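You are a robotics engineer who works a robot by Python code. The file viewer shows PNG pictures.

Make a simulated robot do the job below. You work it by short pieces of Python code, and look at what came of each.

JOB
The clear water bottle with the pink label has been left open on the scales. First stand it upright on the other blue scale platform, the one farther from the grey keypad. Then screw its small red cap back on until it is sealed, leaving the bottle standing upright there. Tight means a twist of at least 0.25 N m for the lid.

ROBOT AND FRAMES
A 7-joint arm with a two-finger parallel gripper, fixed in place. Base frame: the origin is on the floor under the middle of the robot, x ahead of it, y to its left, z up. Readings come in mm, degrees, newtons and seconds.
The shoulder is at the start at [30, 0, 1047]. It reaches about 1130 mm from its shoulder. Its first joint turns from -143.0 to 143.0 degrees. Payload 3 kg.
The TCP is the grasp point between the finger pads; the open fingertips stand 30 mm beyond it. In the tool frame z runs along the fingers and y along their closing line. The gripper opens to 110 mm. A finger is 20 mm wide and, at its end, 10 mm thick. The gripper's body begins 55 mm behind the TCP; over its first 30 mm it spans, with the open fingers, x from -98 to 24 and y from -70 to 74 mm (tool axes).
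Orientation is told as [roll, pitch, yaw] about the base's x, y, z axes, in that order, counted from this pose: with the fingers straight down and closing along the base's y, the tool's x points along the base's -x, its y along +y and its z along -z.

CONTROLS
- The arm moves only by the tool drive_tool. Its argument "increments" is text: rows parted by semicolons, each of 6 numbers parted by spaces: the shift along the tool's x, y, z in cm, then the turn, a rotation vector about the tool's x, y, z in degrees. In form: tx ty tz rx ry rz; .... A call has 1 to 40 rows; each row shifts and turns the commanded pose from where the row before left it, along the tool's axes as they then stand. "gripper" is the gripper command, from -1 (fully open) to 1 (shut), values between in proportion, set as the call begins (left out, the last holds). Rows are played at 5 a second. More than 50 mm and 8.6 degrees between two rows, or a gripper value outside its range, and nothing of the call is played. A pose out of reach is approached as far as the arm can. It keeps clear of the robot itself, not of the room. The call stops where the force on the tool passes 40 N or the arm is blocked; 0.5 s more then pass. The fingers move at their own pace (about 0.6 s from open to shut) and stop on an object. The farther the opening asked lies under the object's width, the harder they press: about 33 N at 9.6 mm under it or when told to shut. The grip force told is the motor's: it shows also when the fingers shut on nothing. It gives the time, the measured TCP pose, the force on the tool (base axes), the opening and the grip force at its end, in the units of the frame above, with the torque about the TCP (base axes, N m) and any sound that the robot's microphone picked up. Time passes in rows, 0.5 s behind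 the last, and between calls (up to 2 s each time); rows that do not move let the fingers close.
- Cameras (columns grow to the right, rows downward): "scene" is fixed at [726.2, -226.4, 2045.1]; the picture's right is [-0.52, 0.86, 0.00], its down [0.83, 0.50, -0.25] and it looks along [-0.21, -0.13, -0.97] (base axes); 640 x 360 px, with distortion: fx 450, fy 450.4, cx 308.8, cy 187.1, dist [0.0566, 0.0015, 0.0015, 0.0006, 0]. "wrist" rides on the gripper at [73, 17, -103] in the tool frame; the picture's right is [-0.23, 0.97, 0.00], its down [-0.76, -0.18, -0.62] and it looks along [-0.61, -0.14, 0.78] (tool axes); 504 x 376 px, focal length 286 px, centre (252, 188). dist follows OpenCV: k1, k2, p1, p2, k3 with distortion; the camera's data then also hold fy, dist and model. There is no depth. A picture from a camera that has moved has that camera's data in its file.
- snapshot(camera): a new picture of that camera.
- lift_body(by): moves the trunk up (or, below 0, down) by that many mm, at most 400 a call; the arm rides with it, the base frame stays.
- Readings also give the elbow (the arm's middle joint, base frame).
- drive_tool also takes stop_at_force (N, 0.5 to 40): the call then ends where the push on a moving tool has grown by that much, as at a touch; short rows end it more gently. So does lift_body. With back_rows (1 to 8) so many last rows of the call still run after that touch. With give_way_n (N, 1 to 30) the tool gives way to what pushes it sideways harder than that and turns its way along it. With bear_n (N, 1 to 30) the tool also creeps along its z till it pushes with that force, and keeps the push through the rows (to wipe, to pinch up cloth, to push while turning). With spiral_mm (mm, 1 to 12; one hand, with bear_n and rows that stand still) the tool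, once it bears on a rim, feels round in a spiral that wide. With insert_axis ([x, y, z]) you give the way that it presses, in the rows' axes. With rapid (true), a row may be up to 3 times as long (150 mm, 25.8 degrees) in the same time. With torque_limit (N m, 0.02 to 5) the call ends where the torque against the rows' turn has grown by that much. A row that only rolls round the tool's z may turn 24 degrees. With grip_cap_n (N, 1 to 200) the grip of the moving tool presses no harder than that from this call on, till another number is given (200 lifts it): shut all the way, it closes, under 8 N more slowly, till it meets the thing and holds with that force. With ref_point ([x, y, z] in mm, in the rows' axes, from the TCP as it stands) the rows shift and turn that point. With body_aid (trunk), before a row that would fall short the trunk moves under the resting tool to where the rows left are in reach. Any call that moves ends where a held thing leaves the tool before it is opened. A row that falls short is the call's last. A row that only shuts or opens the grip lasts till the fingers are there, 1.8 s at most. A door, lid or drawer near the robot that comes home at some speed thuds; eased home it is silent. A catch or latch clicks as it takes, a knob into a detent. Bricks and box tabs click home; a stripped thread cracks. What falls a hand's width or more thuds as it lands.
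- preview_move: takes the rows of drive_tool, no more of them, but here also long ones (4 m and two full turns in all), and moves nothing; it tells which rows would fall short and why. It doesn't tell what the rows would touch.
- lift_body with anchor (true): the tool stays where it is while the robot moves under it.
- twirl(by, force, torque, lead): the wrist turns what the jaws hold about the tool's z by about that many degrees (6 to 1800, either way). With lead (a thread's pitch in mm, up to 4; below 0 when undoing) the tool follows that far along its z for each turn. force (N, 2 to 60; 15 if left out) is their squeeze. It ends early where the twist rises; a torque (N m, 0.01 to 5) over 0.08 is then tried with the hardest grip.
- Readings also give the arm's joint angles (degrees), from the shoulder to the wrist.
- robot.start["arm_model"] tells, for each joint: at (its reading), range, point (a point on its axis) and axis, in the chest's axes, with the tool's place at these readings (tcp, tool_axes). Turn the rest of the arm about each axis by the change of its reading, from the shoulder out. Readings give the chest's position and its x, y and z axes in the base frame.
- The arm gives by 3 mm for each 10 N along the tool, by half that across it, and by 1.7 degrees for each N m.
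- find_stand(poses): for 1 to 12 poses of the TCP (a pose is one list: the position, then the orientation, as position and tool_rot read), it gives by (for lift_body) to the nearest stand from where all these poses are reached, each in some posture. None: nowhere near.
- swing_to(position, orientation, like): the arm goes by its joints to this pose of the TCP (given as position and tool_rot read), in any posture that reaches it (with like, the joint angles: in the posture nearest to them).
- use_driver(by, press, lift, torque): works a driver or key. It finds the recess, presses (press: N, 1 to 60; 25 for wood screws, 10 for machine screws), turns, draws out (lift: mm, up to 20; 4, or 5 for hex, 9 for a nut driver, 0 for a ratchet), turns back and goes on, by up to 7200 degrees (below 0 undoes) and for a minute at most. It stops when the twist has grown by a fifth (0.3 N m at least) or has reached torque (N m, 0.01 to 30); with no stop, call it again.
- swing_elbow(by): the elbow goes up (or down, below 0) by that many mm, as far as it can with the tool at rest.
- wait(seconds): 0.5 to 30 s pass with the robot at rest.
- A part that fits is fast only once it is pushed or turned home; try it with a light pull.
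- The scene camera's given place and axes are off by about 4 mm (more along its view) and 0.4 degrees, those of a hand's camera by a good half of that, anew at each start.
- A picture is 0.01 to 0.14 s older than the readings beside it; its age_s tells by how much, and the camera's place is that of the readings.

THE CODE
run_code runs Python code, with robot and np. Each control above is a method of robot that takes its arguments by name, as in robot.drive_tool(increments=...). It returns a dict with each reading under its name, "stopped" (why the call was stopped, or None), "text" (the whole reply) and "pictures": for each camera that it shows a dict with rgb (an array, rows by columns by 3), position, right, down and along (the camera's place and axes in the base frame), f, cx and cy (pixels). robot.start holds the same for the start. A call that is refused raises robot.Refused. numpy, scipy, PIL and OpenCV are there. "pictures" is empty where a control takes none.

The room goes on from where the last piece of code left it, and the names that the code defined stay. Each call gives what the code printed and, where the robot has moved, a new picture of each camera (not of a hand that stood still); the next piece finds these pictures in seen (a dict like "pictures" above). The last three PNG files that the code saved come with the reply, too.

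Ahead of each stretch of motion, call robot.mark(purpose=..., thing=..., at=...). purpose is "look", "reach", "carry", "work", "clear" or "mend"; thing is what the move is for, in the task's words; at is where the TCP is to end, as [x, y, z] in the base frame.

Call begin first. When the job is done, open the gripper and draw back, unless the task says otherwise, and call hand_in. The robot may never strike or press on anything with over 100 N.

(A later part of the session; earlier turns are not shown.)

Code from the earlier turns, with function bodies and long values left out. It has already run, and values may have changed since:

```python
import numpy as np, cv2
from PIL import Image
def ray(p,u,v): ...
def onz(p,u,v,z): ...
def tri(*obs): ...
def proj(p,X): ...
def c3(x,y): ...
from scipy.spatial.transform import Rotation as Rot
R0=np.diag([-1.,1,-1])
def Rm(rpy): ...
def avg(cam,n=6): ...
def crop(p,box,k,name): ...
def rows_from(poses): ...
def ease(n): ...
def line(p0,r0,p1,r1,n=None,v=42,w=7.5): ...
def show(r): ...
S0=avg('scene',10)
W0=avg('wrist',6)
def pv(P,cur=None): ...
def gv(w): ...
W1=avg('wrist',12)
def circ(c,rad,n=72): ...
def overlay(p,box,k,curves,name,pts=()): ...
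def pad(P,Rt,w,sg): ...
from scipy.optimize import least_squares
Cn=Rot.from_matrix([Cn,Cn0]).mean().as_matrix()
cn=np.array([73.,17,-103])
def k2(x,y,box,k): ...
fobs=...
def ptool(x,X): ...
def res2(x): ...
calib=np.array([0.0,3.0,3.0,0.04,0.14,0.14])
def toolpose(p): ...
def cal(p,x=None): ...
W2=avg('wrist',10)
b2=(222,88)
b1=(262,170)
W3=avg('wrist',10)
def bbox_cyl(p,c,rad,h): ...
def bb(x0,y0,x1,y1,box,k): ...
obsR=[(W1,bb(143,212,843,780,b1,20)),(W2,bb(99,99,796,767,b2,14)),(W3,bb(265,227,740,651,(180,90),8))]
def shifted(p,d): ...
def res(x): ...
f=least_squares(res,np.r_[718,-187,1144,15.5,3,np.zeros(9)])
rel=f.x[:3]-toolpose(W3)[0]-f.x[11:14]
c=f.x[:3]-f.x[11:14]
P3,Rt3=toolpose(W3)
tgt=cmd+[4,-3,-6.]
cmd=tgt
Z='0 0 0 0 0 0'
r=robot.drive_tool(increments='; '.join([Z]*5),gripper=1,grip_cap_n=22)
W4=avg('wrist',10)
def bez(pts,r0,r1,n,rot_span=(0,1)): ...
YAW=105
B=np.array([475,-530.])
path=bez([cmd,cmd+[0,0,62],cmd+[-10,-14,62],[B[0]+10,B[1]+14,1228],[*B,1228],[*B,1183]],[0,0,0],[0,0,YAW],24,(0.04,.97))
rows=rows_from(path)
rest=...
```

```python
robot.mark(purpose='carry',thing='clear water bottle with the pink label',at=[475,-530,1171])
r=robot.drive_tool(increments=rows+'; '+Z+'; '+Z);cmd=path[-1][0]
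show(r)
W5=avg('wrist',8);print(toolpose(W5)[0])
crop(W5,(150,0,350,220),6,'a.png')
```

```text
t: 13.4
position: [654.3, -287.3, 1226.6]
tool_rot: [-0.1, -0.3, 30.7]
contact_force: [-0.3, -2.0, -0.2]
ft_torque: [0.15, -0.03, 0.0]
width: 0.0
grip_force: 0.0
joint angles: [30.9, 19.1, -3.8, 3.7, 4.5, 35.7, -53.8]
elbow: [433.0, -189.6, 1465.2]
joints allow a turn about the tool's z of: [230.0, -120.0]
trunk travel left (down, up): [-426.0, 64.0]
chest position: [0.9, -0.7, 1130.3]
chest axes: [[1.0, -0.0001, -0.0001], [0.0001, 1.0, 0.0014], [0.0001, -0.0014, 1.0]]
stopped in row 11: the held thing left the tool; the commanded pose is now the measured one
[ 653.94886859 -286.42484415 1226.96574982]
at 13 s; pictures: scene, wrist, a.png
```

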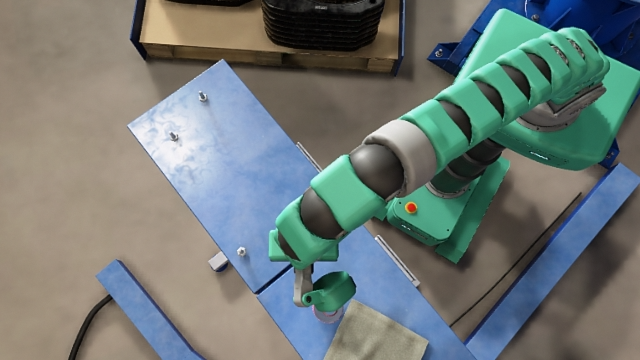

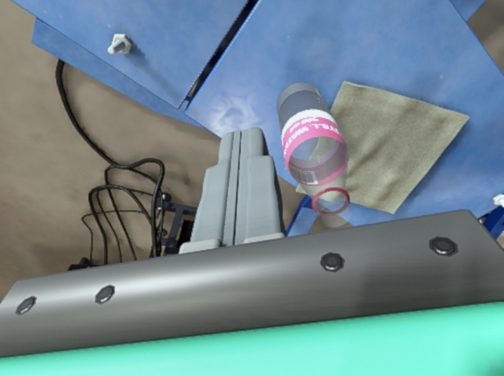

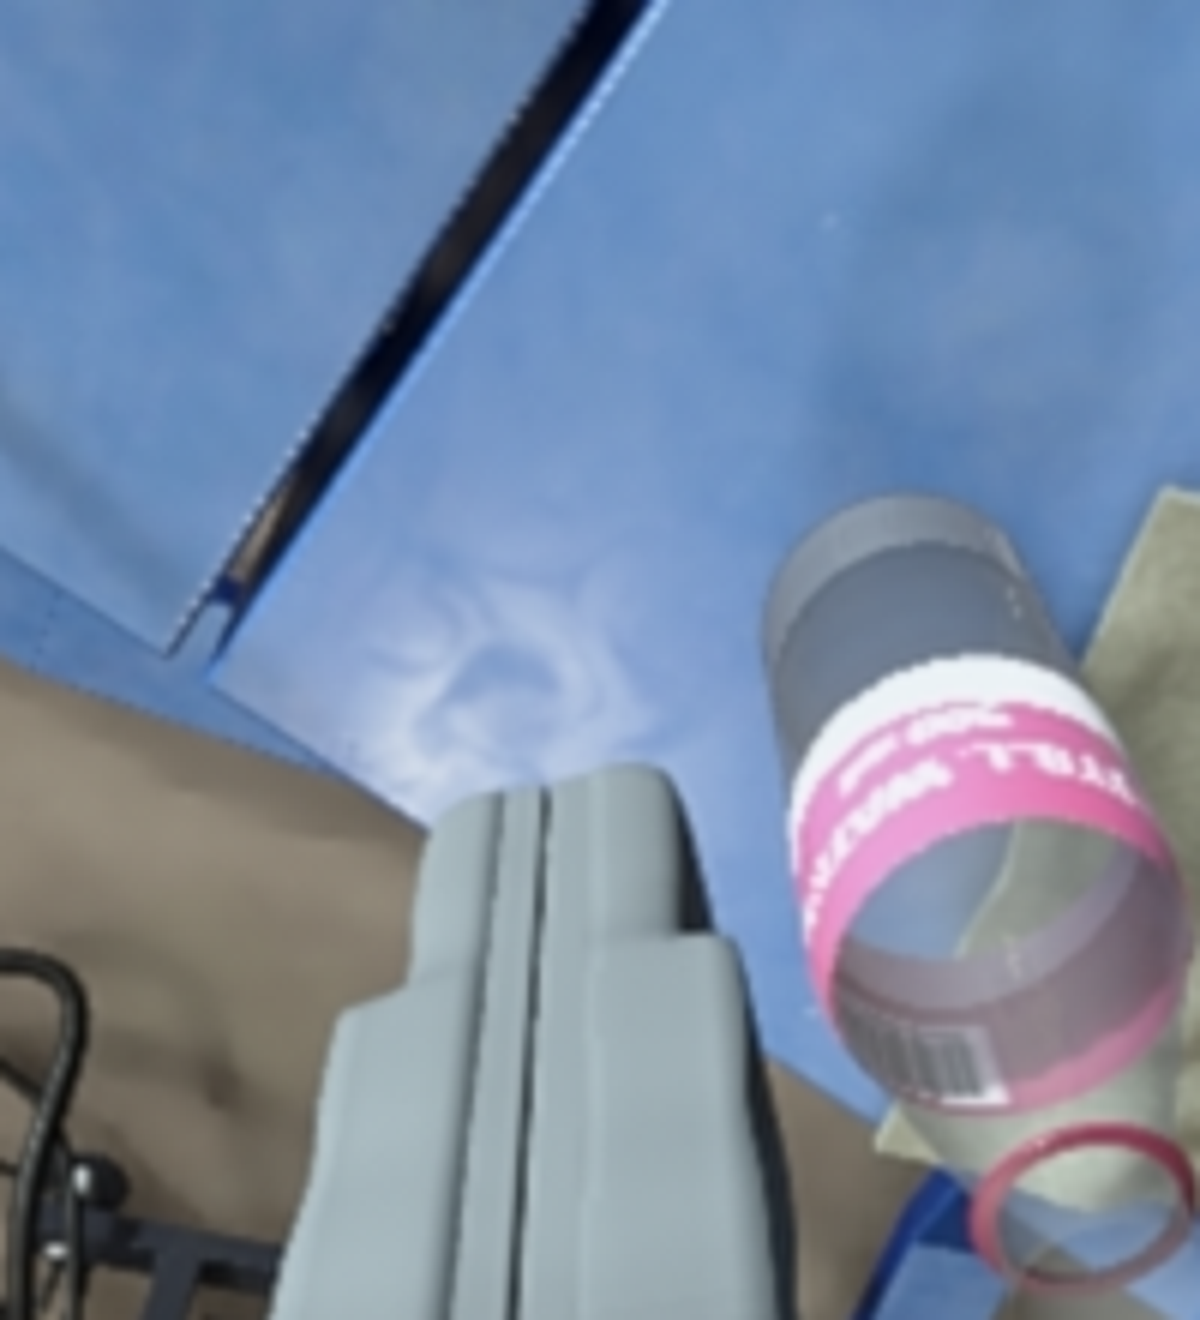

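```python
W5=avg('wrist',12);S5=avg('scene',8)
crop(W5,(260,70,380,240),7,'a.png');crop(W5,(300,175,360,235),16,'b.png');crop(S5,(300,280,360,340),16,'c.png')
```

```text
at 13 s; pictures: a.png, b.png, c.png
```

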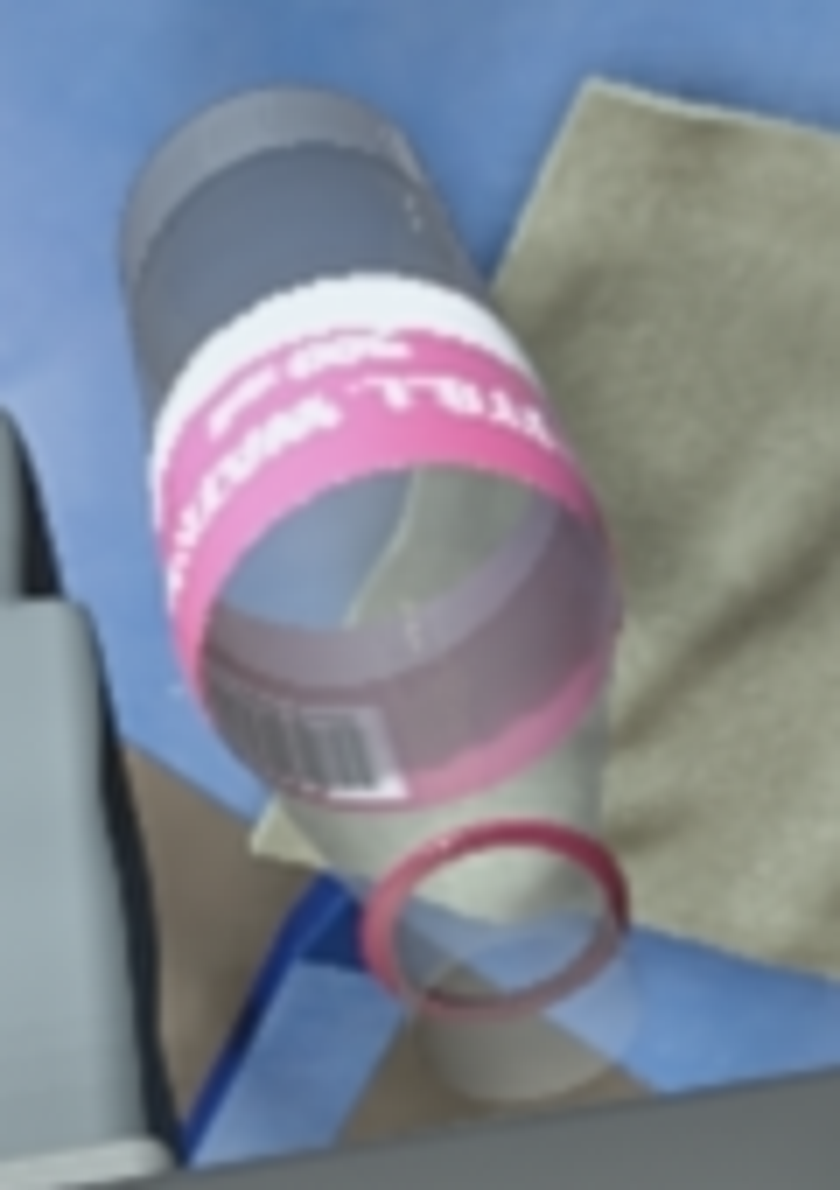

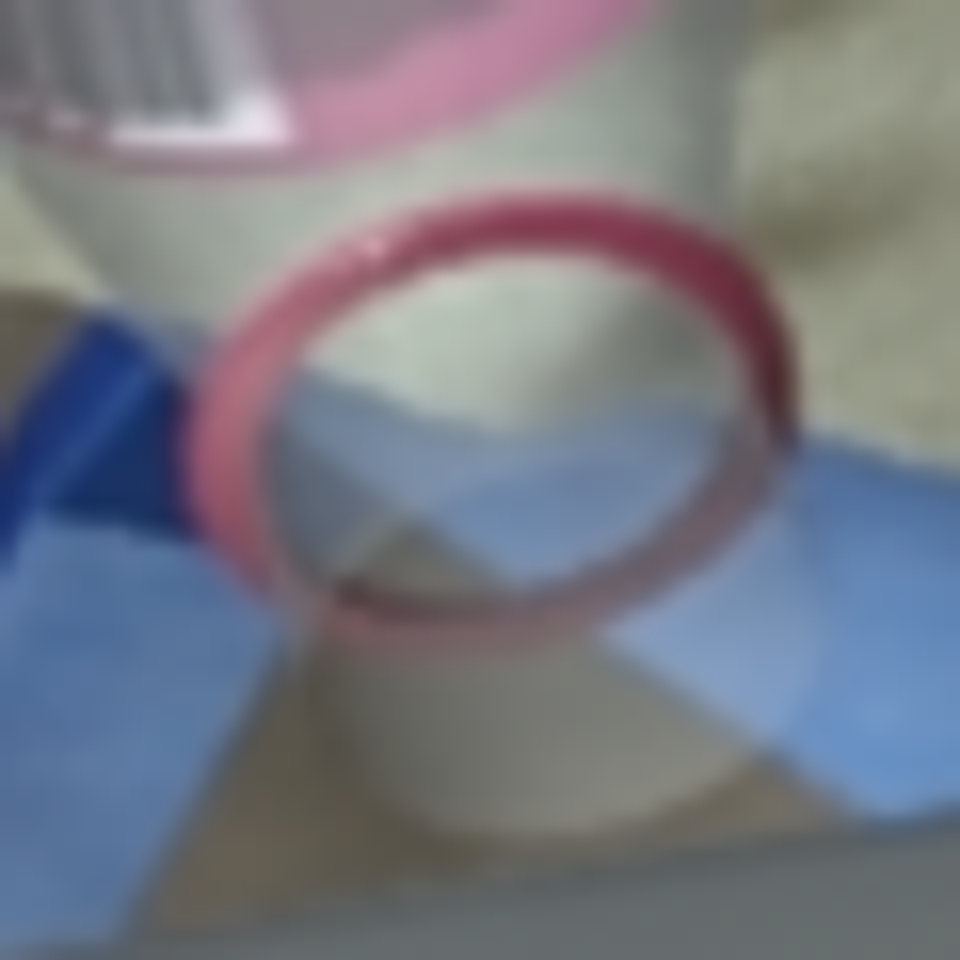

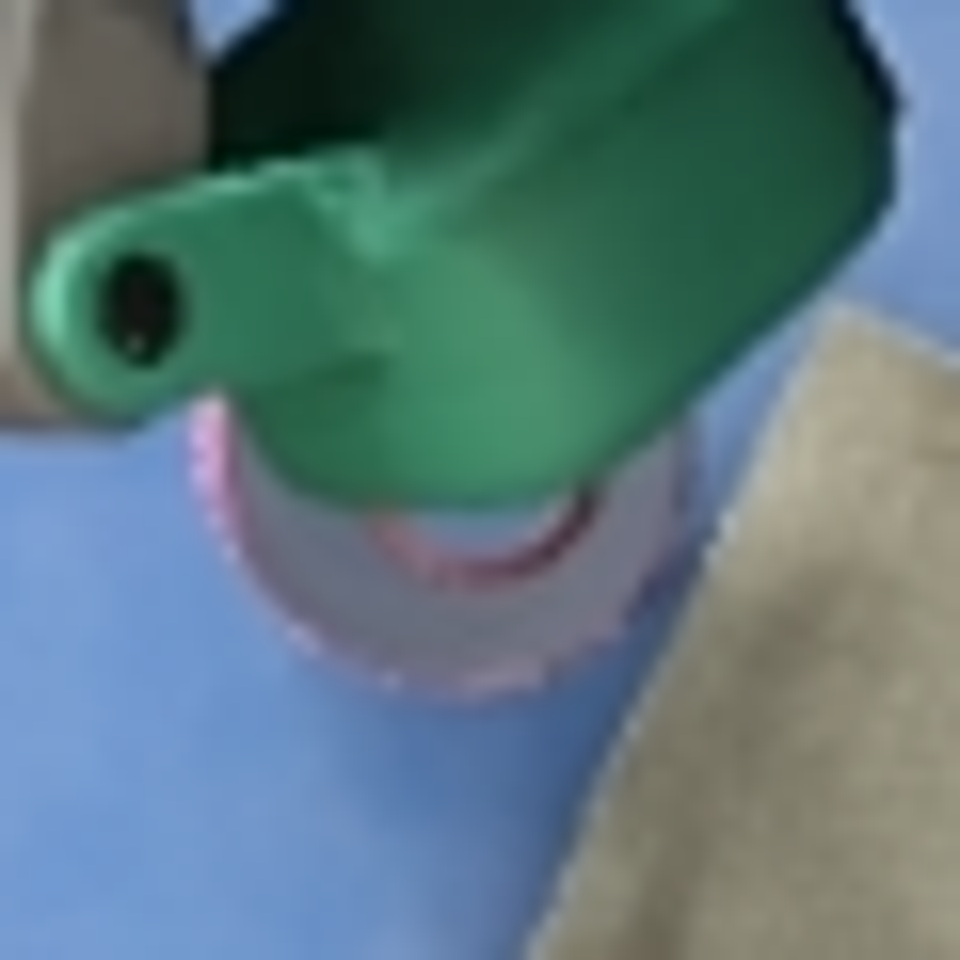

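```python
def tile(items,name,h=20,k=10,cols=5):
    ims=[]
    for p,(u,v) in items:
        box=(int(u)-h,int(v)-h,int(u)+h,int(v)+h)
        a=np.array(Image.fromarray(p['rgb']).crop(box).resize((2*h*k,2*h*k),Image.BICUBIC))
        cv2.putText(a,str(box[:2]),(4,16),0,.5,(0,255,0),1);ims.append(a)
    while len(ims)%cols: ims.append(ims[0]*0)
    Image.fromarray(np.vstack([np.hstack(ims[i:i+cols]) for i in range(0,len(ims),cols)])).save(name)
tile([(W1,(122,137)),(W2,(68,88)),(W3,(47,97)),(W4,(45,94)),(W5,(120,44)),(W1,(188,155)),(W2,(154,115)),(W3,(140,125)),(W4,(140,123)),(W5,(182,108))],'a.png',h=20,k=10)
tile([(W1,(437,151)),(W2,(454,108)),(W3,(466,119)),(W4,(472,116)),(W5,(393,212)),(W1,(299,64)),(W5,(344,81)),(W1,(456,18)),(W5,(469,116)),(W0,(323,195))],'b.png',h=20,k=10)
```

```text
at 13 s; pictures: a.png, b.png
```

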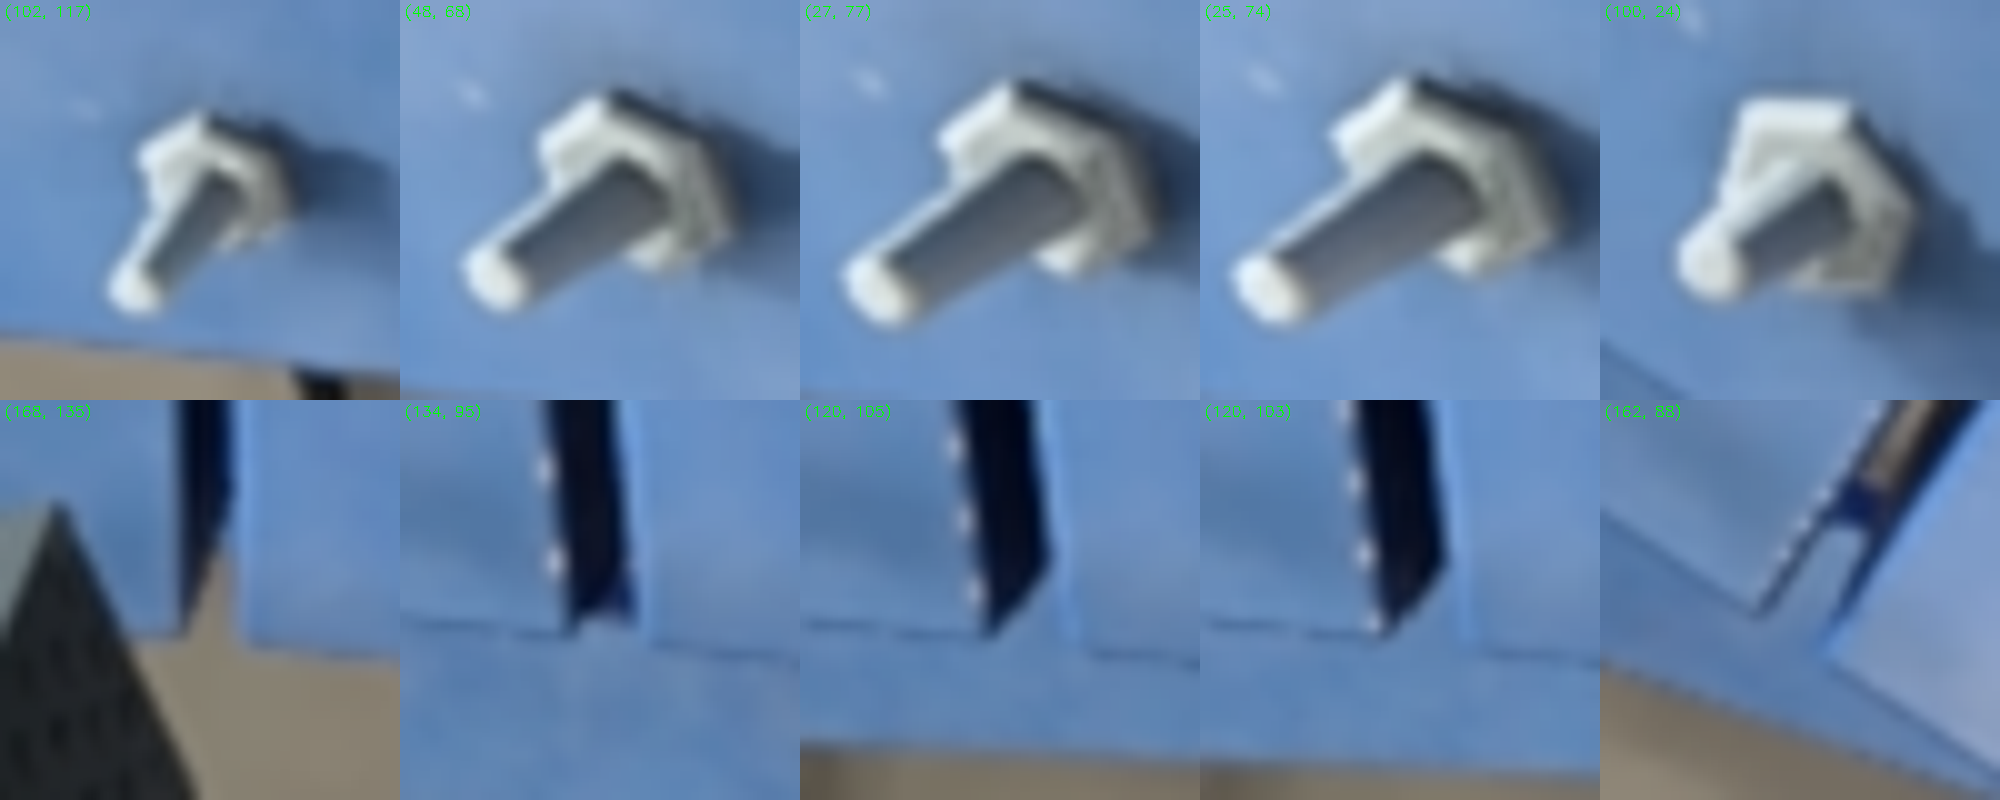

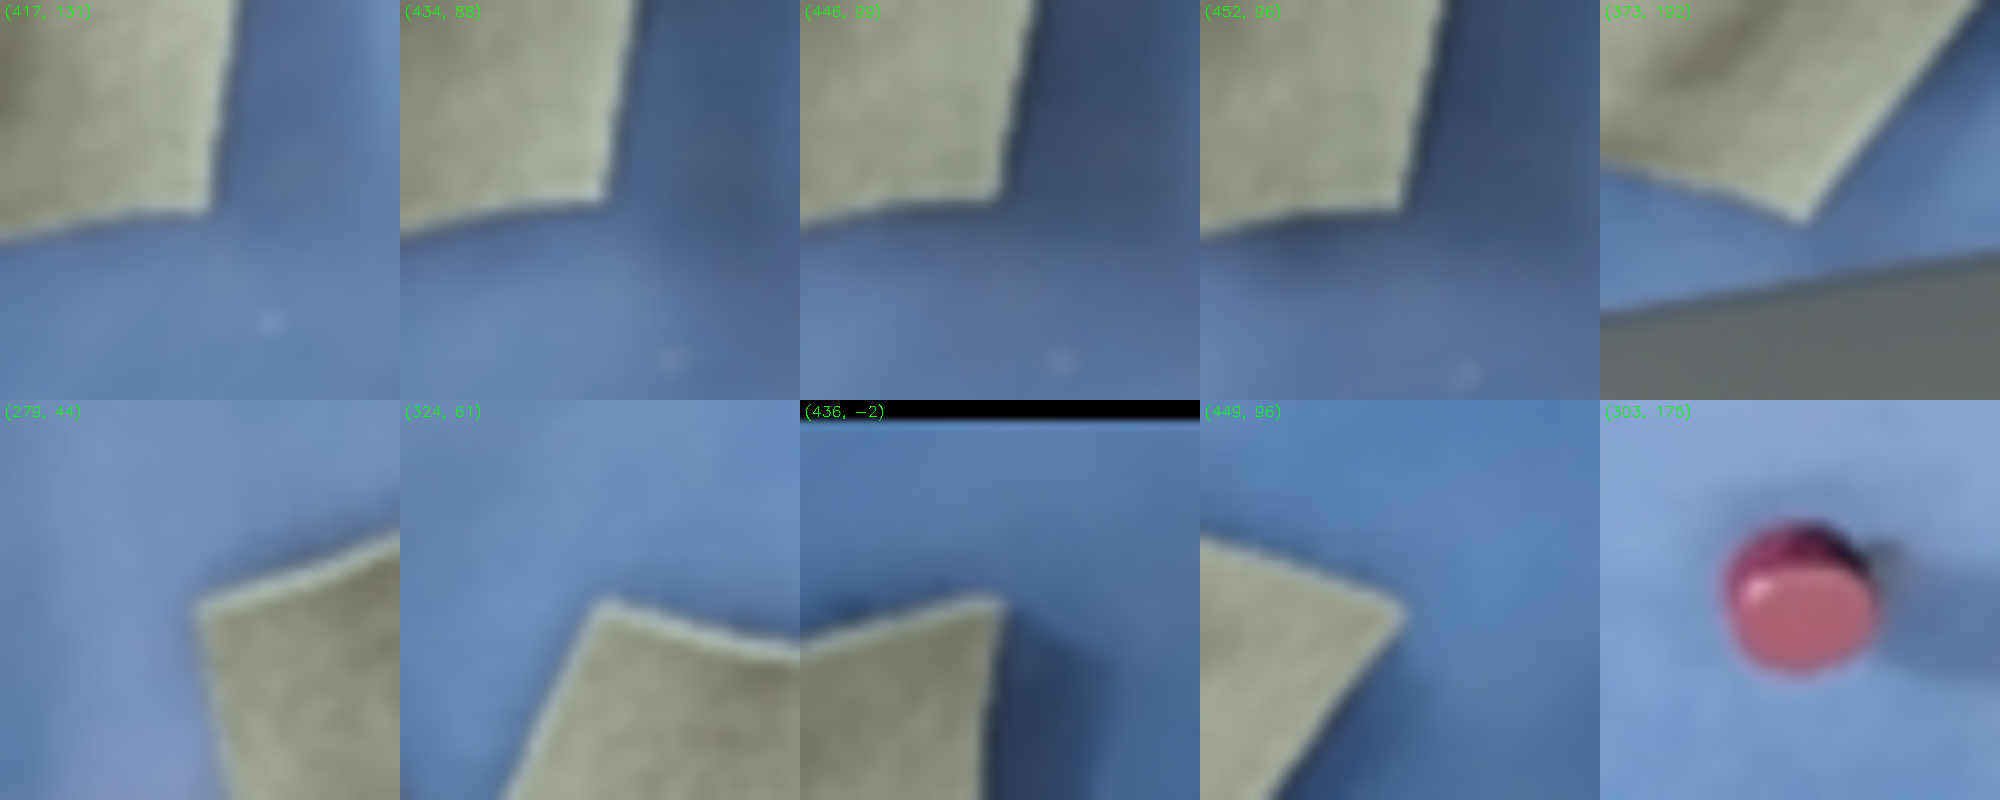

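```python
def T(box,x,y,col,row): return np.array([box[0]+(x-400*col)/10-.5,box[1]+(y-400*row)/10-.5])
V={'W0':W0,'W1':W1,'W2':W2,'W3':W3,'W4':W4,'W5':W5}
RD={'W0':[223,-447.5,1324.6],'W1':[619,-199.7,1246.1],'W2':[714.7,-188.8,1213.4],'W3':[717.5,-185,1177.6],'W4':[722,-188.3,1171.2],'W5':[654.3,-287.3,1226.6]}
L={
'tip':{'W1':T((102,117),134,290,0,0),'W2':T((48,68),496,280,1,0),'W3':T((27,77),880,291,2,0),'W4':T((25,74),1269,290,3,0),'W5':T((100,24),1711,265,4,0)},
'speck':{'W1':T((102,117),85,108,0,0),'W2':T((48,68),471,94,1,0),'W3':T((27,77),871,83,2,0),'W4':T((25,74),1264,79,3,0),'W5':T((100,24),1690,19,4,0)},
'c3':{'W1':T((168,135),183,637,0,1),'W2':T((134,95),568,636,1,1),'W3':T((120,105),988,637,2,1),'W4':T((120,103),1384,638,3,1),'W5':T((162,88),1760,617,4,1),'S':np.array(c3(766,879))},
'cl4':{'W1':T((417,131),210,213,0,0),'W2':T((434,88),606,202,1,0),'W3':T((446,99),1000,201,2,0),'W4':T((452,96),1402,210,3,0),'W5':T((373,192),1805,226,4,0)},
'speck2':{'W1':T((417,131),272,322,0,0),'W2':T((434,88),673,360,1,0),'W3':T((446,99),1061,361,2,0),'W4':T((452,96),1466,375,3,0)},
'cl1':{'W1':T((279,44),195,603,0,1),'W5':T((324,61),600,597,1,1),'S':k2(840,298,(300,280),16)},
'cl2':{'W1':T((436,-2),1005,598,2,1),'W5':T((449,96),1410,610,3,1),'S':np.array(c3(1286,1025))},
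'cap':{'W0':T((303,175),1805,620,4,1),'W1':k2(432,478,(92,14),20),'S':k2(385,405,(272,198),20)},
'c1':{'W0':np.array(c3(279,343)),'S':np.array(c3(668,178))},
'bolt2':{'W0':np.array(c3(479,638)),'S':np.array(c3(522,412))},
}
fobs2=fobs+[((10,-23.05,30),k2(122,403,(180,90),8)),((-10,-23.05,30),k2(224,638,(180,90),8)),((10,23.05,30),k2(877,243,(180,90),8))]
ringobs={'W1':obsR[0][1],'W2':obsR[1][1],'W3':obsR[2][1],'S':bb(333,320,610,603,(300,280),16)}
ring5=bb(182,188,803,660,(300,175),16)
names=list(L);vn=list(V)
X0=[]
for n in names: X0.append(tri(*[((S0 if v=='S' else cal(V[v])),*uv) for v,uv in L[n].items()])[0])
def unpack(x):
    cams={}
    for i,v in enumerate(vn):
        P,Rt=toolpose(V[v]);P=(P+np.array(RD[v]))/2+x[15+6*i:18+6*i];Rt=Rot.from_rotvec(x[18+6*i:21+6*i],degrees=True).as_matrix()@Rt
        C=Rt@Cn@Rot.from_rotvec(x[3:6],degrees=True).as_matrix();q=dict(V[v]);q['position']=P+Rt@(cn+x[:3]);q['right'],q['down'],q['along']=C.T;q['P']=P;q['R']=Rt;cams[v]=q
    q=dict(S0);C=Rot.from_rotvec(x[9:12],degrees=True).as_matrix()@np.stack([S0['right'],S0['down'],S0['along']],1);q['position']=S0['position']+x[6:9];q['right'],q['down'],q['along']=C.T;cams['S']=q
    k=15+6*len(vn);pts=x[k:k+3*len(names)].reshape(-1,3);return cams,pts,x[k+3*len(names):]
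def res(x):
    cams,pts,rg=unpack(x);o=[x[:3]/2.5,x[3:6]/.27,x[6:9]/4.5,x[9:12]/.4,[(x[12]-1)/.05,x[13]/1,x[14]/1]]
    for i in range(len(vn)): o+=[x[15+6*i:18+6*i]/.7,x[18+6*i:21+6*i]/.1]
    for n,X in zip(names,pts):
        for v,uv in L[n].items(): o.append((proj(cams[v],X)[0]-uv)/(.5 if v in('S','W0') else .3))
    for X,uv in fobs2: o.append((ptool(x,(X[0]*x[12],X[1]+np.sign(X[1])*x[13],X[2]+x[14]))-uv)/.5)
    for v,b in ringobs.items(): o.append((bbox_cyl(cams[v],rg[:3],rg[3],rg[4])+np.array([-1,-1,1,1])*rg[7]-b)/.3)
    o.append((bbox_cyl(cams['W5'],rg[:3]+[rg[5],rg[6],0],rg[3],rg[4])+np.array([-1,-1,1,1])*rg[7]-ring5)/.3)
    o.append([(rg[4]-3)/1,rg[7]/.4])
    return np.concatenate(o)
x0=np.r_[calib,np.zeros(6),1,0,0,np.zeros(6*len(vn)),np.ravel(X0),722,-189,1138,16,2.5,0,0,0]
F=least_squares(res,x0);sd=np.sqrt(np.diag(np.linalg.inv(F.jac.T@F.jac)))
np.set_printoptions(suppress=True,linewidth=200)
cams,pts,rg=unpack(F.x)
print('chi',np.sqrt(np.mean(F.fun**2)),np.abs(F.fun).max());print('wrist',F.x[:6].round(2),sd[:6].round(2));print('scene',F.x[6:12].round(2),'finger',F.x[12:15].round(2))
print(F.x[15:15+36].reshape(6,6).round(2))
for n,X in zip(names,pts):print(n,X.round(1))
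print('ring',rg.round(1),sd[-8:].round(1))
```

```text
chi 0.7679061575797563 3.2845929339897566
wrist [-0.02  3.93  2.69  0.04 -0.18  0.09] [0.55 0.43 1.1  0.15 0.15 0.1 ]
scene [-0.09 -0.06  4.11 -0.11 -0.2   0.03] finger [ 0.97  1.05 -0.18]
[[-0.28 -0.35 -0.01 -0.07  0.06 -0.02]
 [-0.74  0.54  0.68 -0.03 -0.03 -0.04]
 [-0.19 -1.6  -0.35  0.08  0.04 -0.16]
 [-0.22 -0.32 -0.25 -0.01  0.03 -0.02]
 [-0.3  -0.2   0.45 -0.    0.01 -0.05]
 [ 1.74  1.93 -0.61  0.03 -0.11  0.25]]
tip [ 712.7 -435.9  964.1]
speck [ 698.1 -452.8  924.6]
c3 [ 780.8 -354.9  925.8]
cl4 [857.7  60.1 940.3]
speck2 [890.6  79.9 930.6]
cl1 [ 669.8 -144.2  927.4]
cl2 [659.2  55.2 933.8]
cap [ 579.5 -370.   943.1]
c1 [ 297.8 -766.5  925.6]
bolt2 [ 553.8 -749.6  929. ]
ring [ 719.7 -188.3 1141.9   15.7    1.8   -2.2   -2.8    0.5] [0.9 0.4 1.6 0.2 0.4 0.6 0.9 0.2]
at 13 s; pictures: none, as the robot has not moved
```

```python
calib=F.x[:6].copy()
bc=np.array([rg[0]+rg[5],rg[1]+rg[6]]);print(bc)
overlay(cams['W5'],(260,70,380,240),7,[circ([*bc,925],29),circ([*bc,1022],30.5),circ([*bc,1083],30.5),circ([*bc,1142],15.7),circ([*bc,1159],13.5)],'a.png')
cur=(np.array([654.1,-286.9,1226.8]),Rm([-0.1,-0.3,30.7]))
for th in (0,10,15):
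  for az in (-15,-30):
    d=np.array([np.cos(np.radians(az))*np.cos(np.radians(th)),np.sin(np.radians(az))*np.cos(np.radians(th)),-np.sin(np.radians(th))])
    G=np.array([*bc,1058]);o=[0,-(90-th),az];o2=[0,-(90-th),-50]
    d2=Rm(o2)[:,2];G2=np.array([*B,1058])
    ps=[cur,(G-100*d,Rm(o)),(G,Rm(o)),(G+[0,0,45],Rm(o)),(G2+[0,0,45],Rm(o2)),(G2,Rm(o2)),(G2-90*d2,Rm(o2))]
    print(th,az,robot.preview_move(increments=rows_from(ps))['text'])
```

```text
[ 717.51609628 -191.1368869 ]
0 -15 would fall short: row 1, 6 (row 1: joint 4 at its end (1 is at the shoulder); short by 17.0 mm and 8.0 degrees; the last pose is in reach with the trunk moved by 50.0 mm; with body_aid the robot looks for a place from which the rows are in reach)
0 -30 would fall short: row 6 (row 6: joint 4 at its end (1 is at the shoulder); short by 21.0 mm and 0.0 degrees; the last pose is in reach with the trunk moved by 50.0 mm; with body_aid the robot looks for a place from which the rows are in reach)
10 -15 would fall short: row 1, 6 (row 1: joint 4 at its end (1 is at the shoulder); short by 9.0 mm and 4.0 degrees; the last pose is in reach with the trunk moved by -200.0 mm; with body_aid the robot looks for a place from which the rows are in reach)
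10 -30 would fall short: row 6 (row 6: joint 4 at its end (1 is at the shoulder); short by 23.0 mm and 0.0 degrees; the last pose is in reach with the trunk moved by -200.0 mm; with body_aid the robot looks for a place from which the rows are in reach)
15 -15 would fall short: row 6 (row 6: joint 4 at its end (1 is at the shoulder); short by 15.0 mm and 0.0 degrees; the last pose is in reach with the trunk moved by -150.0 mm; with body_aid the robot looks for a place from which the rows are in reach)
15 -30 would fall short: row 6 (row 6: joint 4 at its end (1 is at the shoulder); short by 16.0 mm and 0.0 degrees; the last pose is in reach with the trunk moved by -150.0 mm; with body_aid the robot looks for a place from which the rows are in reach)
at 13 s; pictures: scene, wrist, a.png
```

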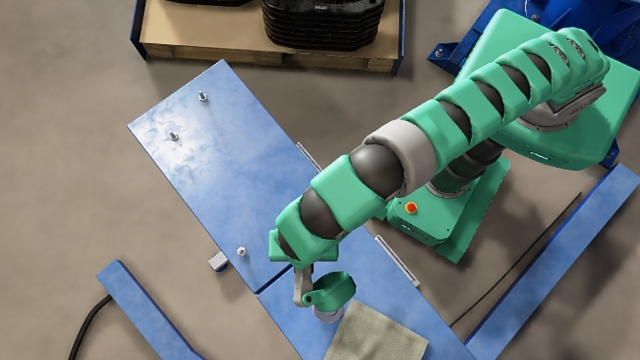

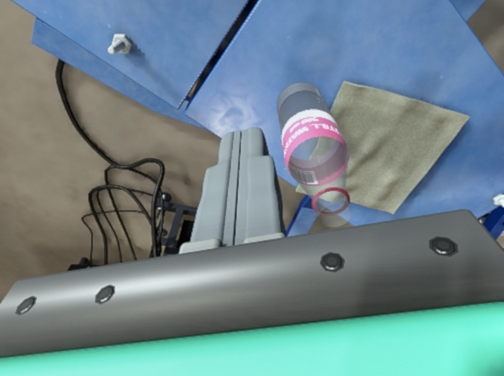

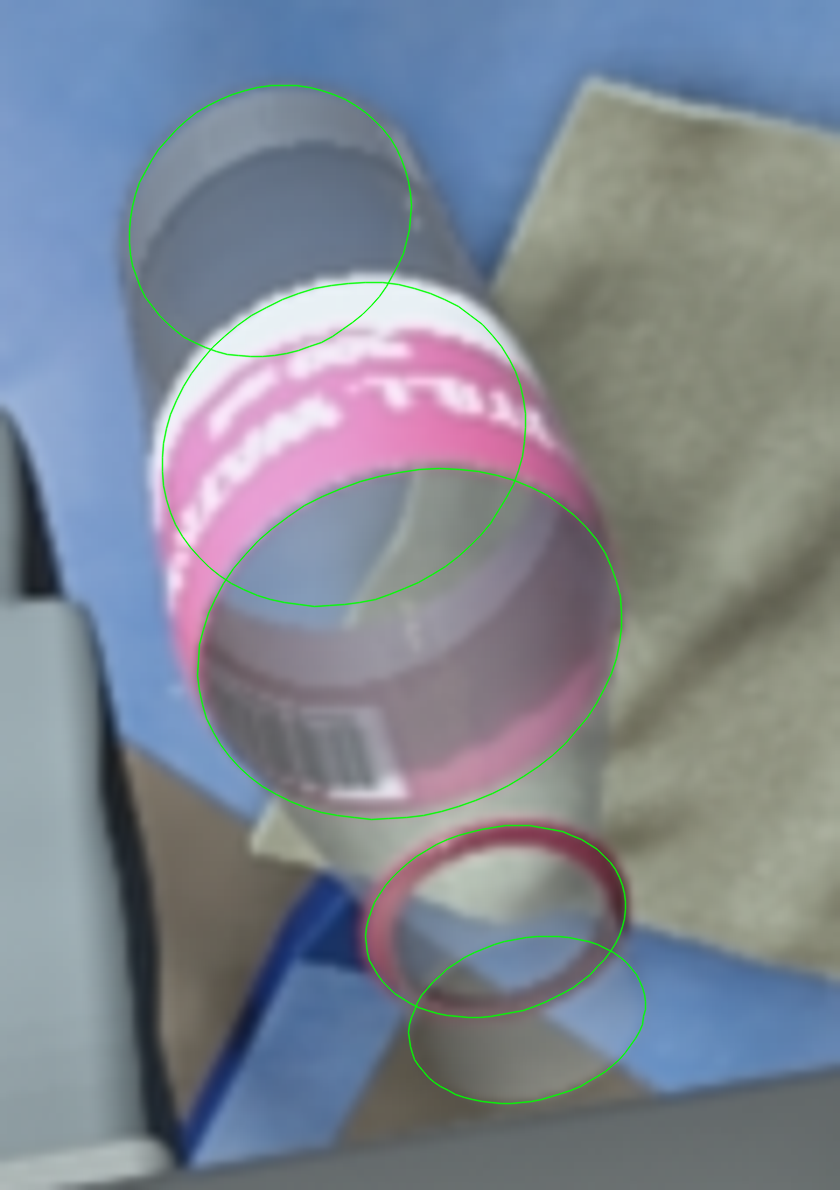

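```python
from scipy.spatial.transform import Slerp
def bezR(pts,Ra,Rb,n,span=(0,1)):
    ps=bez(pts,[0,0,0],[0,0,0],n);sl=Slerp([0,1],Rot.from_matrix([Ra,Rb]))
    return [(p,sl(np.clip((e-span[0])/(span[1]-span[0]),0,1)).as_matrix()) for (p,_),e in zip(ps,ease(n))]
def boxpts(x,y,z,st=8):
    g=np.meshgrid(*[np.linspace(a,b,max(2,int((b-a)/st)+1)) for a,b in (x,y,z)]);return np.stack([a.ravel() for a in g],1)
def hand(w): return np.vstack([boxpts((-10,10),(w/2,w/2+14),(-55,30),4),boxpts((-10,10),(-w/2-14,-w/2),(-55,30),4),boxpts((-98,24),(-70,74),(-85,-55)),boxpts((-110,45),(-75,90),(-200,-85)),boxpts((45,100),(-15,50),(-135,-85))])
def clear(poses,c,w,top=1160):
    H=hand(w);out=[]
    for p,R in poses:
        X=p+H@R.T;rr=np.linalg.norm(X[:,:2]-c,axis=1);rad=np.interp(X[:,2],[925,1060,1082,1135,1160],[34,34,31,16,16])
        d=np.where(X[:,2]>top,np.hypot(np.maximum(rr-16,0),X[:,2]-top),rr-rad);out.append((round(d.min()),round(X[:,2].min())))
    return out
def mx(rows):
    a=np.array([list(map(float,x.split())) for x in rows.split(';')]);return len(a),round(np.linalg.norm(a[:,:3],axis=1).max(),2),round(np.linalg.norm(a[:,3:],axis=1).max(),2)
TH=12;oG=[0,-(90-TH),-10];oP=[0,-(90-TH),-45]
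RG,RP=Rm(oG),Rm(oP);dG,dP=RG[:,2],RP[:,2]
G=np.array([*bc,1042.]);pre=G-85*dG
path1=bezR([cur[0],cur[0]+[-45,25,-30],pre-50*dG+[0,0,45],pre],cur[1],RG,20,(0,.95))
rows1=rows_from(path1);print(mx(rows1),pre);print(clear(path1,bc,110))
print(robot.preview_move(increments=rows1)['text'])
G2=np.array([*B,1042.])
ps=path1[::2]+[(G,RG),(G+[0,0,45],RG),(G2+[0,0,45],RP),(G2,RP),(G2-80*dP,RP)]
print(robot.preview_move(increments=rows_from(ps))['text'])
```

```text
(20, np.float64(1.75), np.float64(7.09)) [ 635.63667231 -176.69933529 1059.67249372]
[(86, 1197), (86, 1196), (85, 1193), (84, 1188), (82, 1181), (80, 1172), (79, 1162), (78, 1151), (77, 1139), (77, 1127), (76, 1115), (73, 1103), (70, 1089), (67, 1063), (63, 1039), (58, 1019), (53, 1002), (48, 990), (45, 984), (43, 981), (42, 980)]
every row is in reach
every row is in reach
at 13 s; pictures: scene, wrist
```

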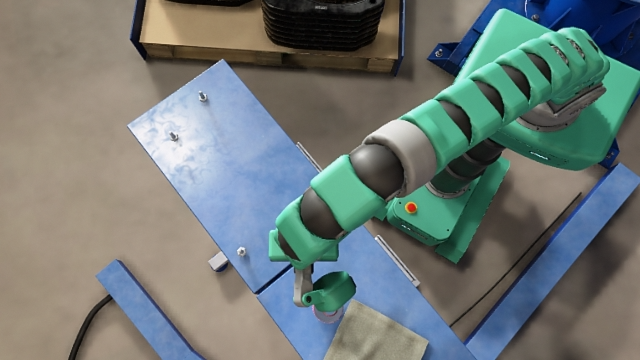

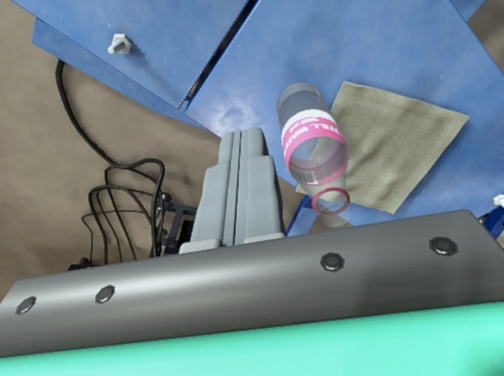

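```python
robot.mark(purpose='mend',thing='clear water bottle with the pink label',at=G.round(0).tolist())
r=robot.drive_tool(increments=rows1,gripper=gv(100),grip_cap_n=200);cmdP,cmdR=path1[-1]
show(r)
W6=avg('wrist',10);print(toolpose(W6)[0])
overlay(cal(W6),(0,0,504,376),3,[circ([*bc,1024],33),circ([*bc,1082],30),circ([*bc,1142],15.7),circ([*bc,1159],13.5)],'a.png')
```

```text
t: 18.0
position: [636.1, -171.4, 1059.4]
tool_rot: [0.5, -77.8, -10.7]
contact_force: [0.9, 0.5, -1.6]
ft_torque: [0.02, 0.0, 0.03]
width: 100.2
grip_force: 0.1
joint angles: [18.6, 16.2, 32.6, 35.0, -40.7, -21.6, -46.8]
elbow: [281.9, -256.4, 1271.5]
joints allow a turn about the tool's z of: [220.0, -220.0]
trunk travel left (down, up): [-426.0, 64.0]
chest position: [-0.2, 0.3, 1147.5]
chest axes: [[1.0, -0.0001, -0.0005], [0.0001, 1.0, 0.0], [0.0005, 0.0, 1.0]]
[ 636.2108475  -174.63538812 1057.55065293]
at 18 s; pictures: scene, wrist, a.png
```

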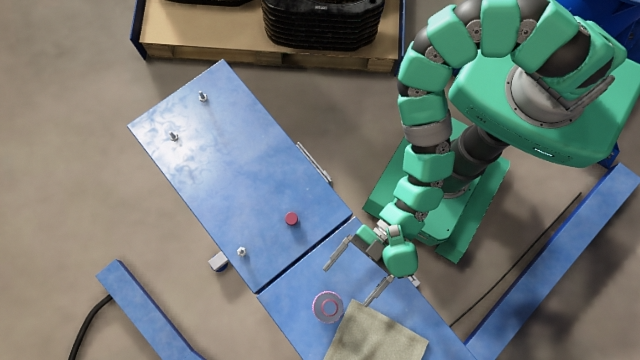

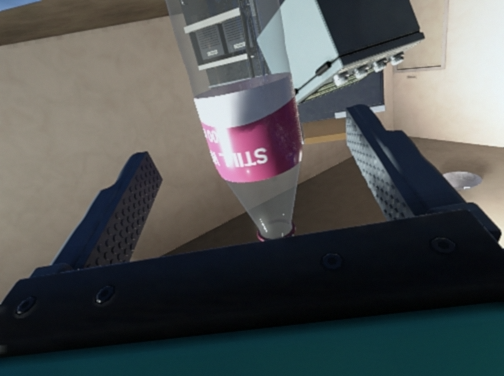

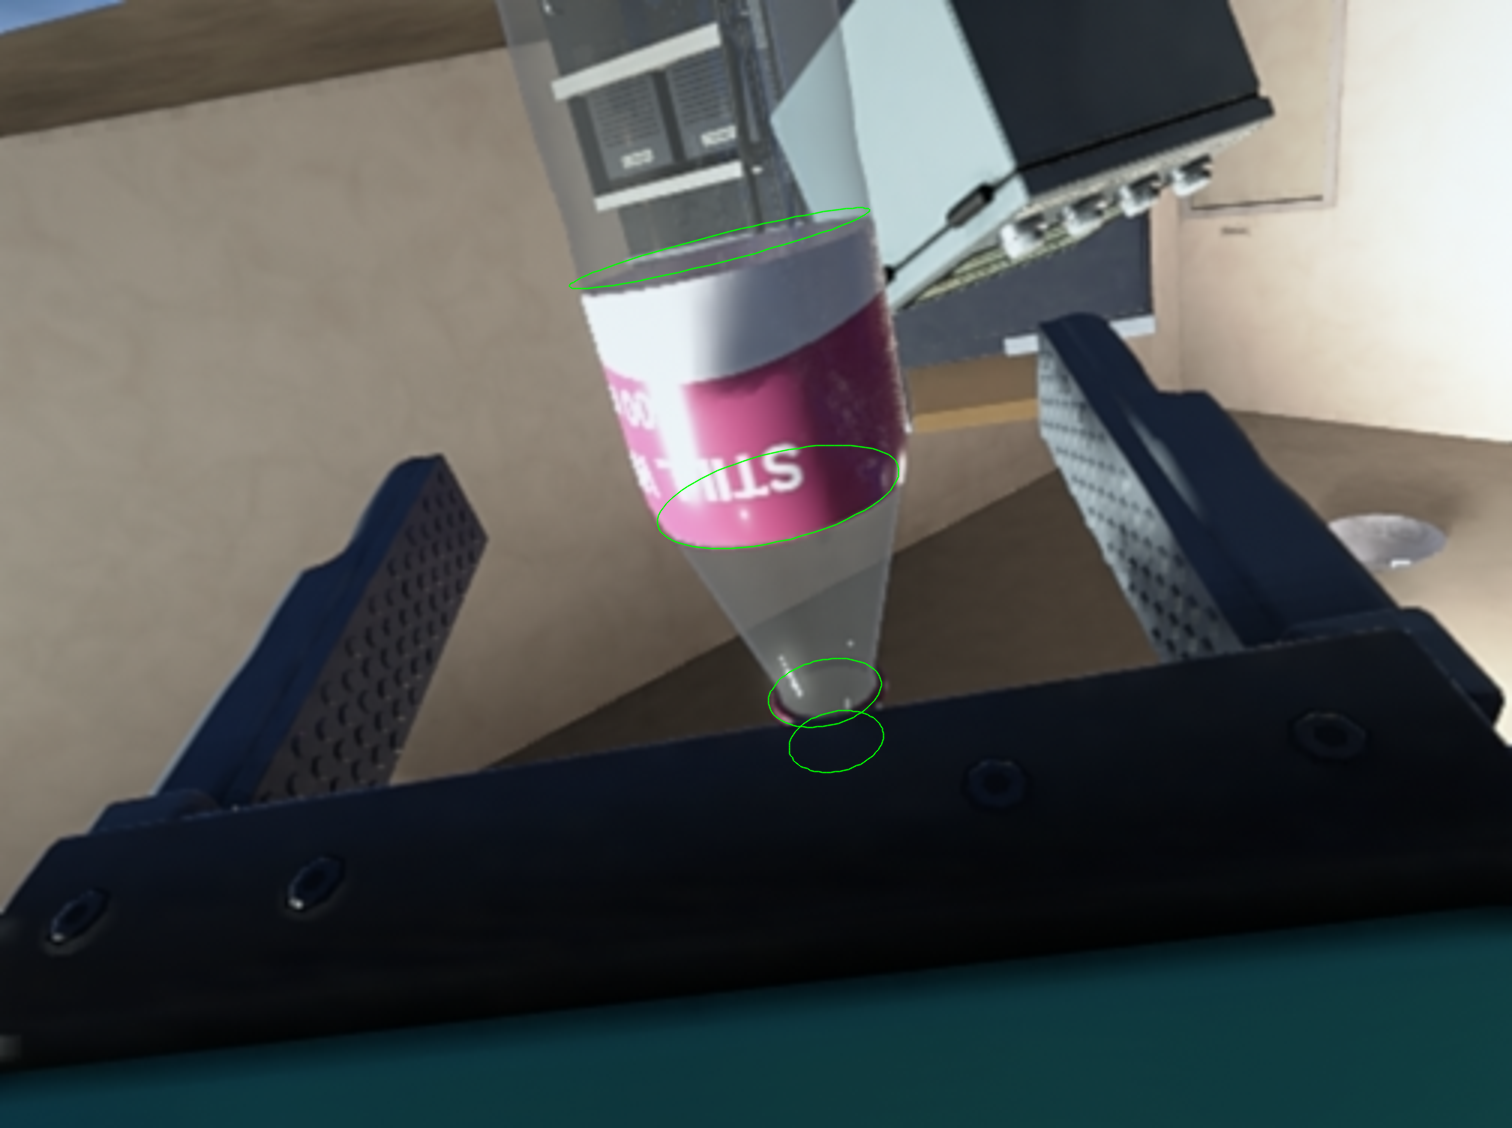

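```python
P6,R6=toolpose(W6);print(Rot.from_matrix(R6@R0.T).as_euler('xyz',degrees=True))
bc6=bc+np.array([0.3,1.6])
step=np.array([*bc6,1041])-P6;print(step,R6.T@step)
dt=R6.T@step
rowsA='; '.join('%.4f %.4f %.4f 0 0 0'%tuple(dt/10*k) for k in np.diff(ease(7)))
print(robot.preview_move(increments=rowsA)['text'])
robot.mark(purpose='reach',thing='clear water bottle with the pink label',at=[718,-190,1041])
r=robot.drive_tool(increments=rowsA,gripper=gv(88));print(r['position'],r['tool_rot'],r['contact_force'],r['stopped'])
W7=avg('wrist',6);print(toolpose(W7)[0])
overlay(cal(W7),(0,0,504,376),3,[circ([*bc6,1024],33),circ([*bc6,1082],30)],'a.png')
```

```text
[  0.6954176  -77.70531415 -10.88178297]
[ 81.60524877 -14.90149878 -16.55065293] [-1.49250587 -0.25437022 84.57601982]
every row is in reach
[716.6, -187.7, 1042.7] [0.7, -77.6, -10.7] [0.4, 0.3, 0.8] None
[ 716.99795877 -188.47218658 1041.82671102]
at 20 s; pictures: scene, wrist, a.png
```

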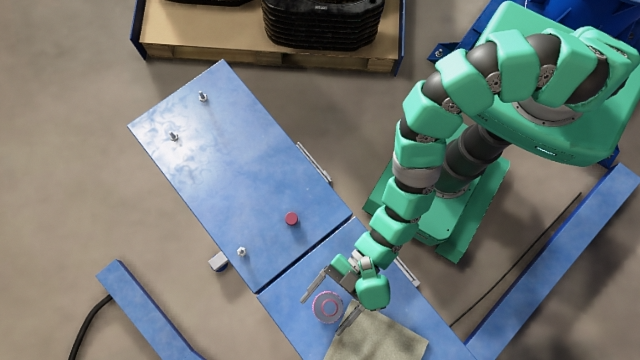

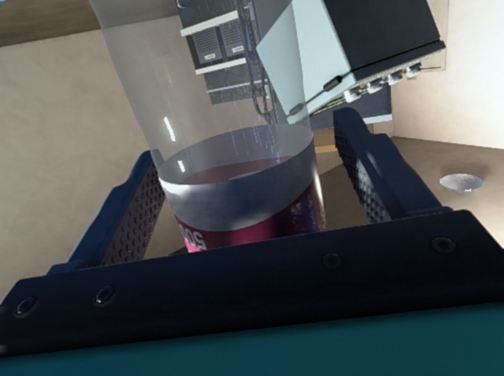

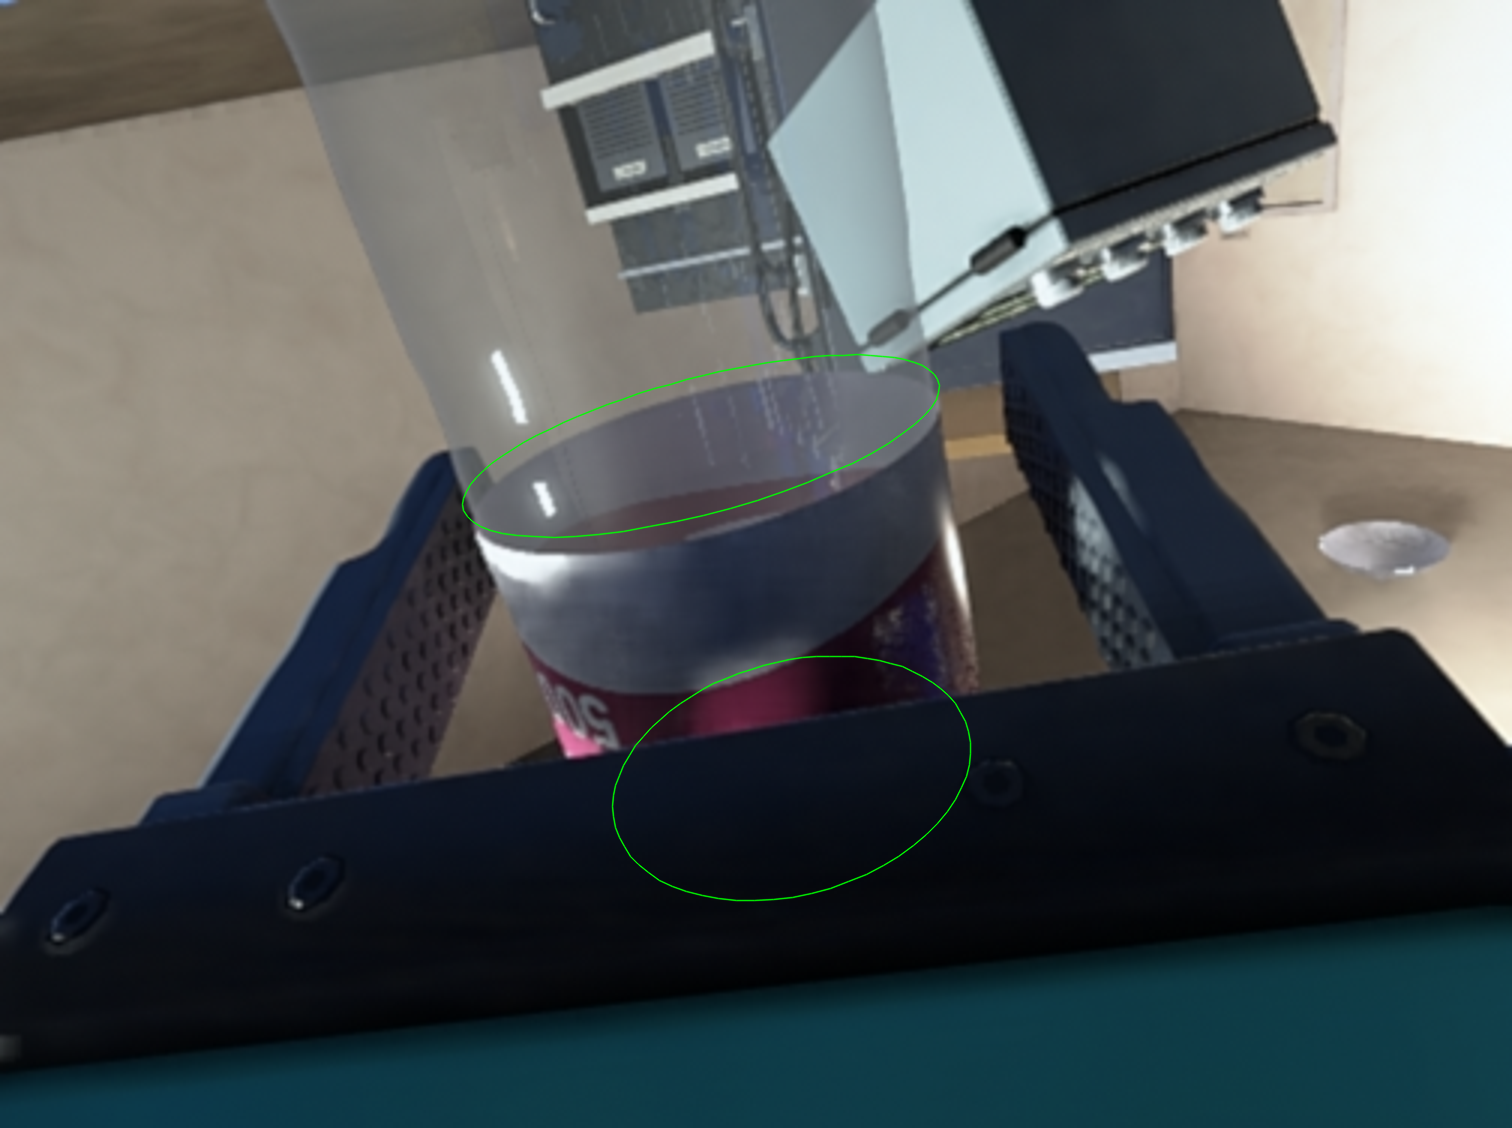

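```python
r=robot.drive_tool(increments='; '.join([Z]*4),gripper=1,grip_cap_n=28);show(r)
W8=avg('wrist',4)
Pg=(np.array(r['position'])+toolpose(W8)[0])/2;Rg=toolpose(W8)[1];print(Pg)
robot.mark(purpose='carry',thing='clear water bottle with the pink label',at=[475,-530,1042])
up=Rg.T@np.array([0,0,10.])
r=robot.drive_tool(increments='; '.join(['%.4f %.4f %.4f 0 0 0'%tuple(up/10*k) for k in np.diff(ease(3))]+[Z]*3));show(r)
W9=avg('wrist',4)
Image.fromarray(np.hstack([W8['rgb'][:260,80:400],W9['rgb'][:260,80:400]])).resize((1920,780),Image.BICUBIC).save('a.png')
```

```text
t: 21.5
position: [716.1, -186.8, 1042.4]
tool_rot: [0.1, -78.0, -10.2]
contact_force: [-0.1, -0.3, -0.5]
mean force: [-0.03, -0.08, 0.39]
ft_torque: [-0.04, 0.01, 0.02]
width: 60.9
grip_force: 24.6
joint angles: [2.2, 17.7, 31.2, 28.2, -37.3, -19.4, -27.9]
elbow: [357.1, -211.8, 1286.2]
joints allow a turn about the tool's z of: [200.0, -210.0]
trunk travel left (down, up): [-453.0, 37.0]
chest position: [2.3, 0.1, 1157.9]
chest axes: [[1.0, -0.0001, -0.0006], [0.0001, 1.0, 0.0], [0.0006, 0.0, 1.0]]
[ 717.51977633 -187.26716133 1042.95421943]
t: 22.8
position: [717.8, -186.7, 1053.5]
tool_rot: [0.4, -78.0, -10.2]
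contact_force: [-0.4, 0.4, -1.0]
mean force: [0.06, 0.16, -1.08]
ft_torque: [-0.01, 0.02, 0.04]
width: 60.9
grip_force: 24.5
joint angles: [2.6, 17.2, 31.2, 28.4, -36.6, -19.1, -28.8]
elbow: [357.7, -214.1, 1288.2]
joints allow a turn about the tool's z of: [200.0, -210.0]
trunk travel left (down, up): [-453.0, 37.0]
chest position: [2.4, 0.1, 1157.9]
chest axes: [[1.0, 0.0, -0.0007], [0.0, 1.0, 0.0], [0.0007, 0.0, 1.0]]
at 23 s; pictures: scene, wrist, a.png
```

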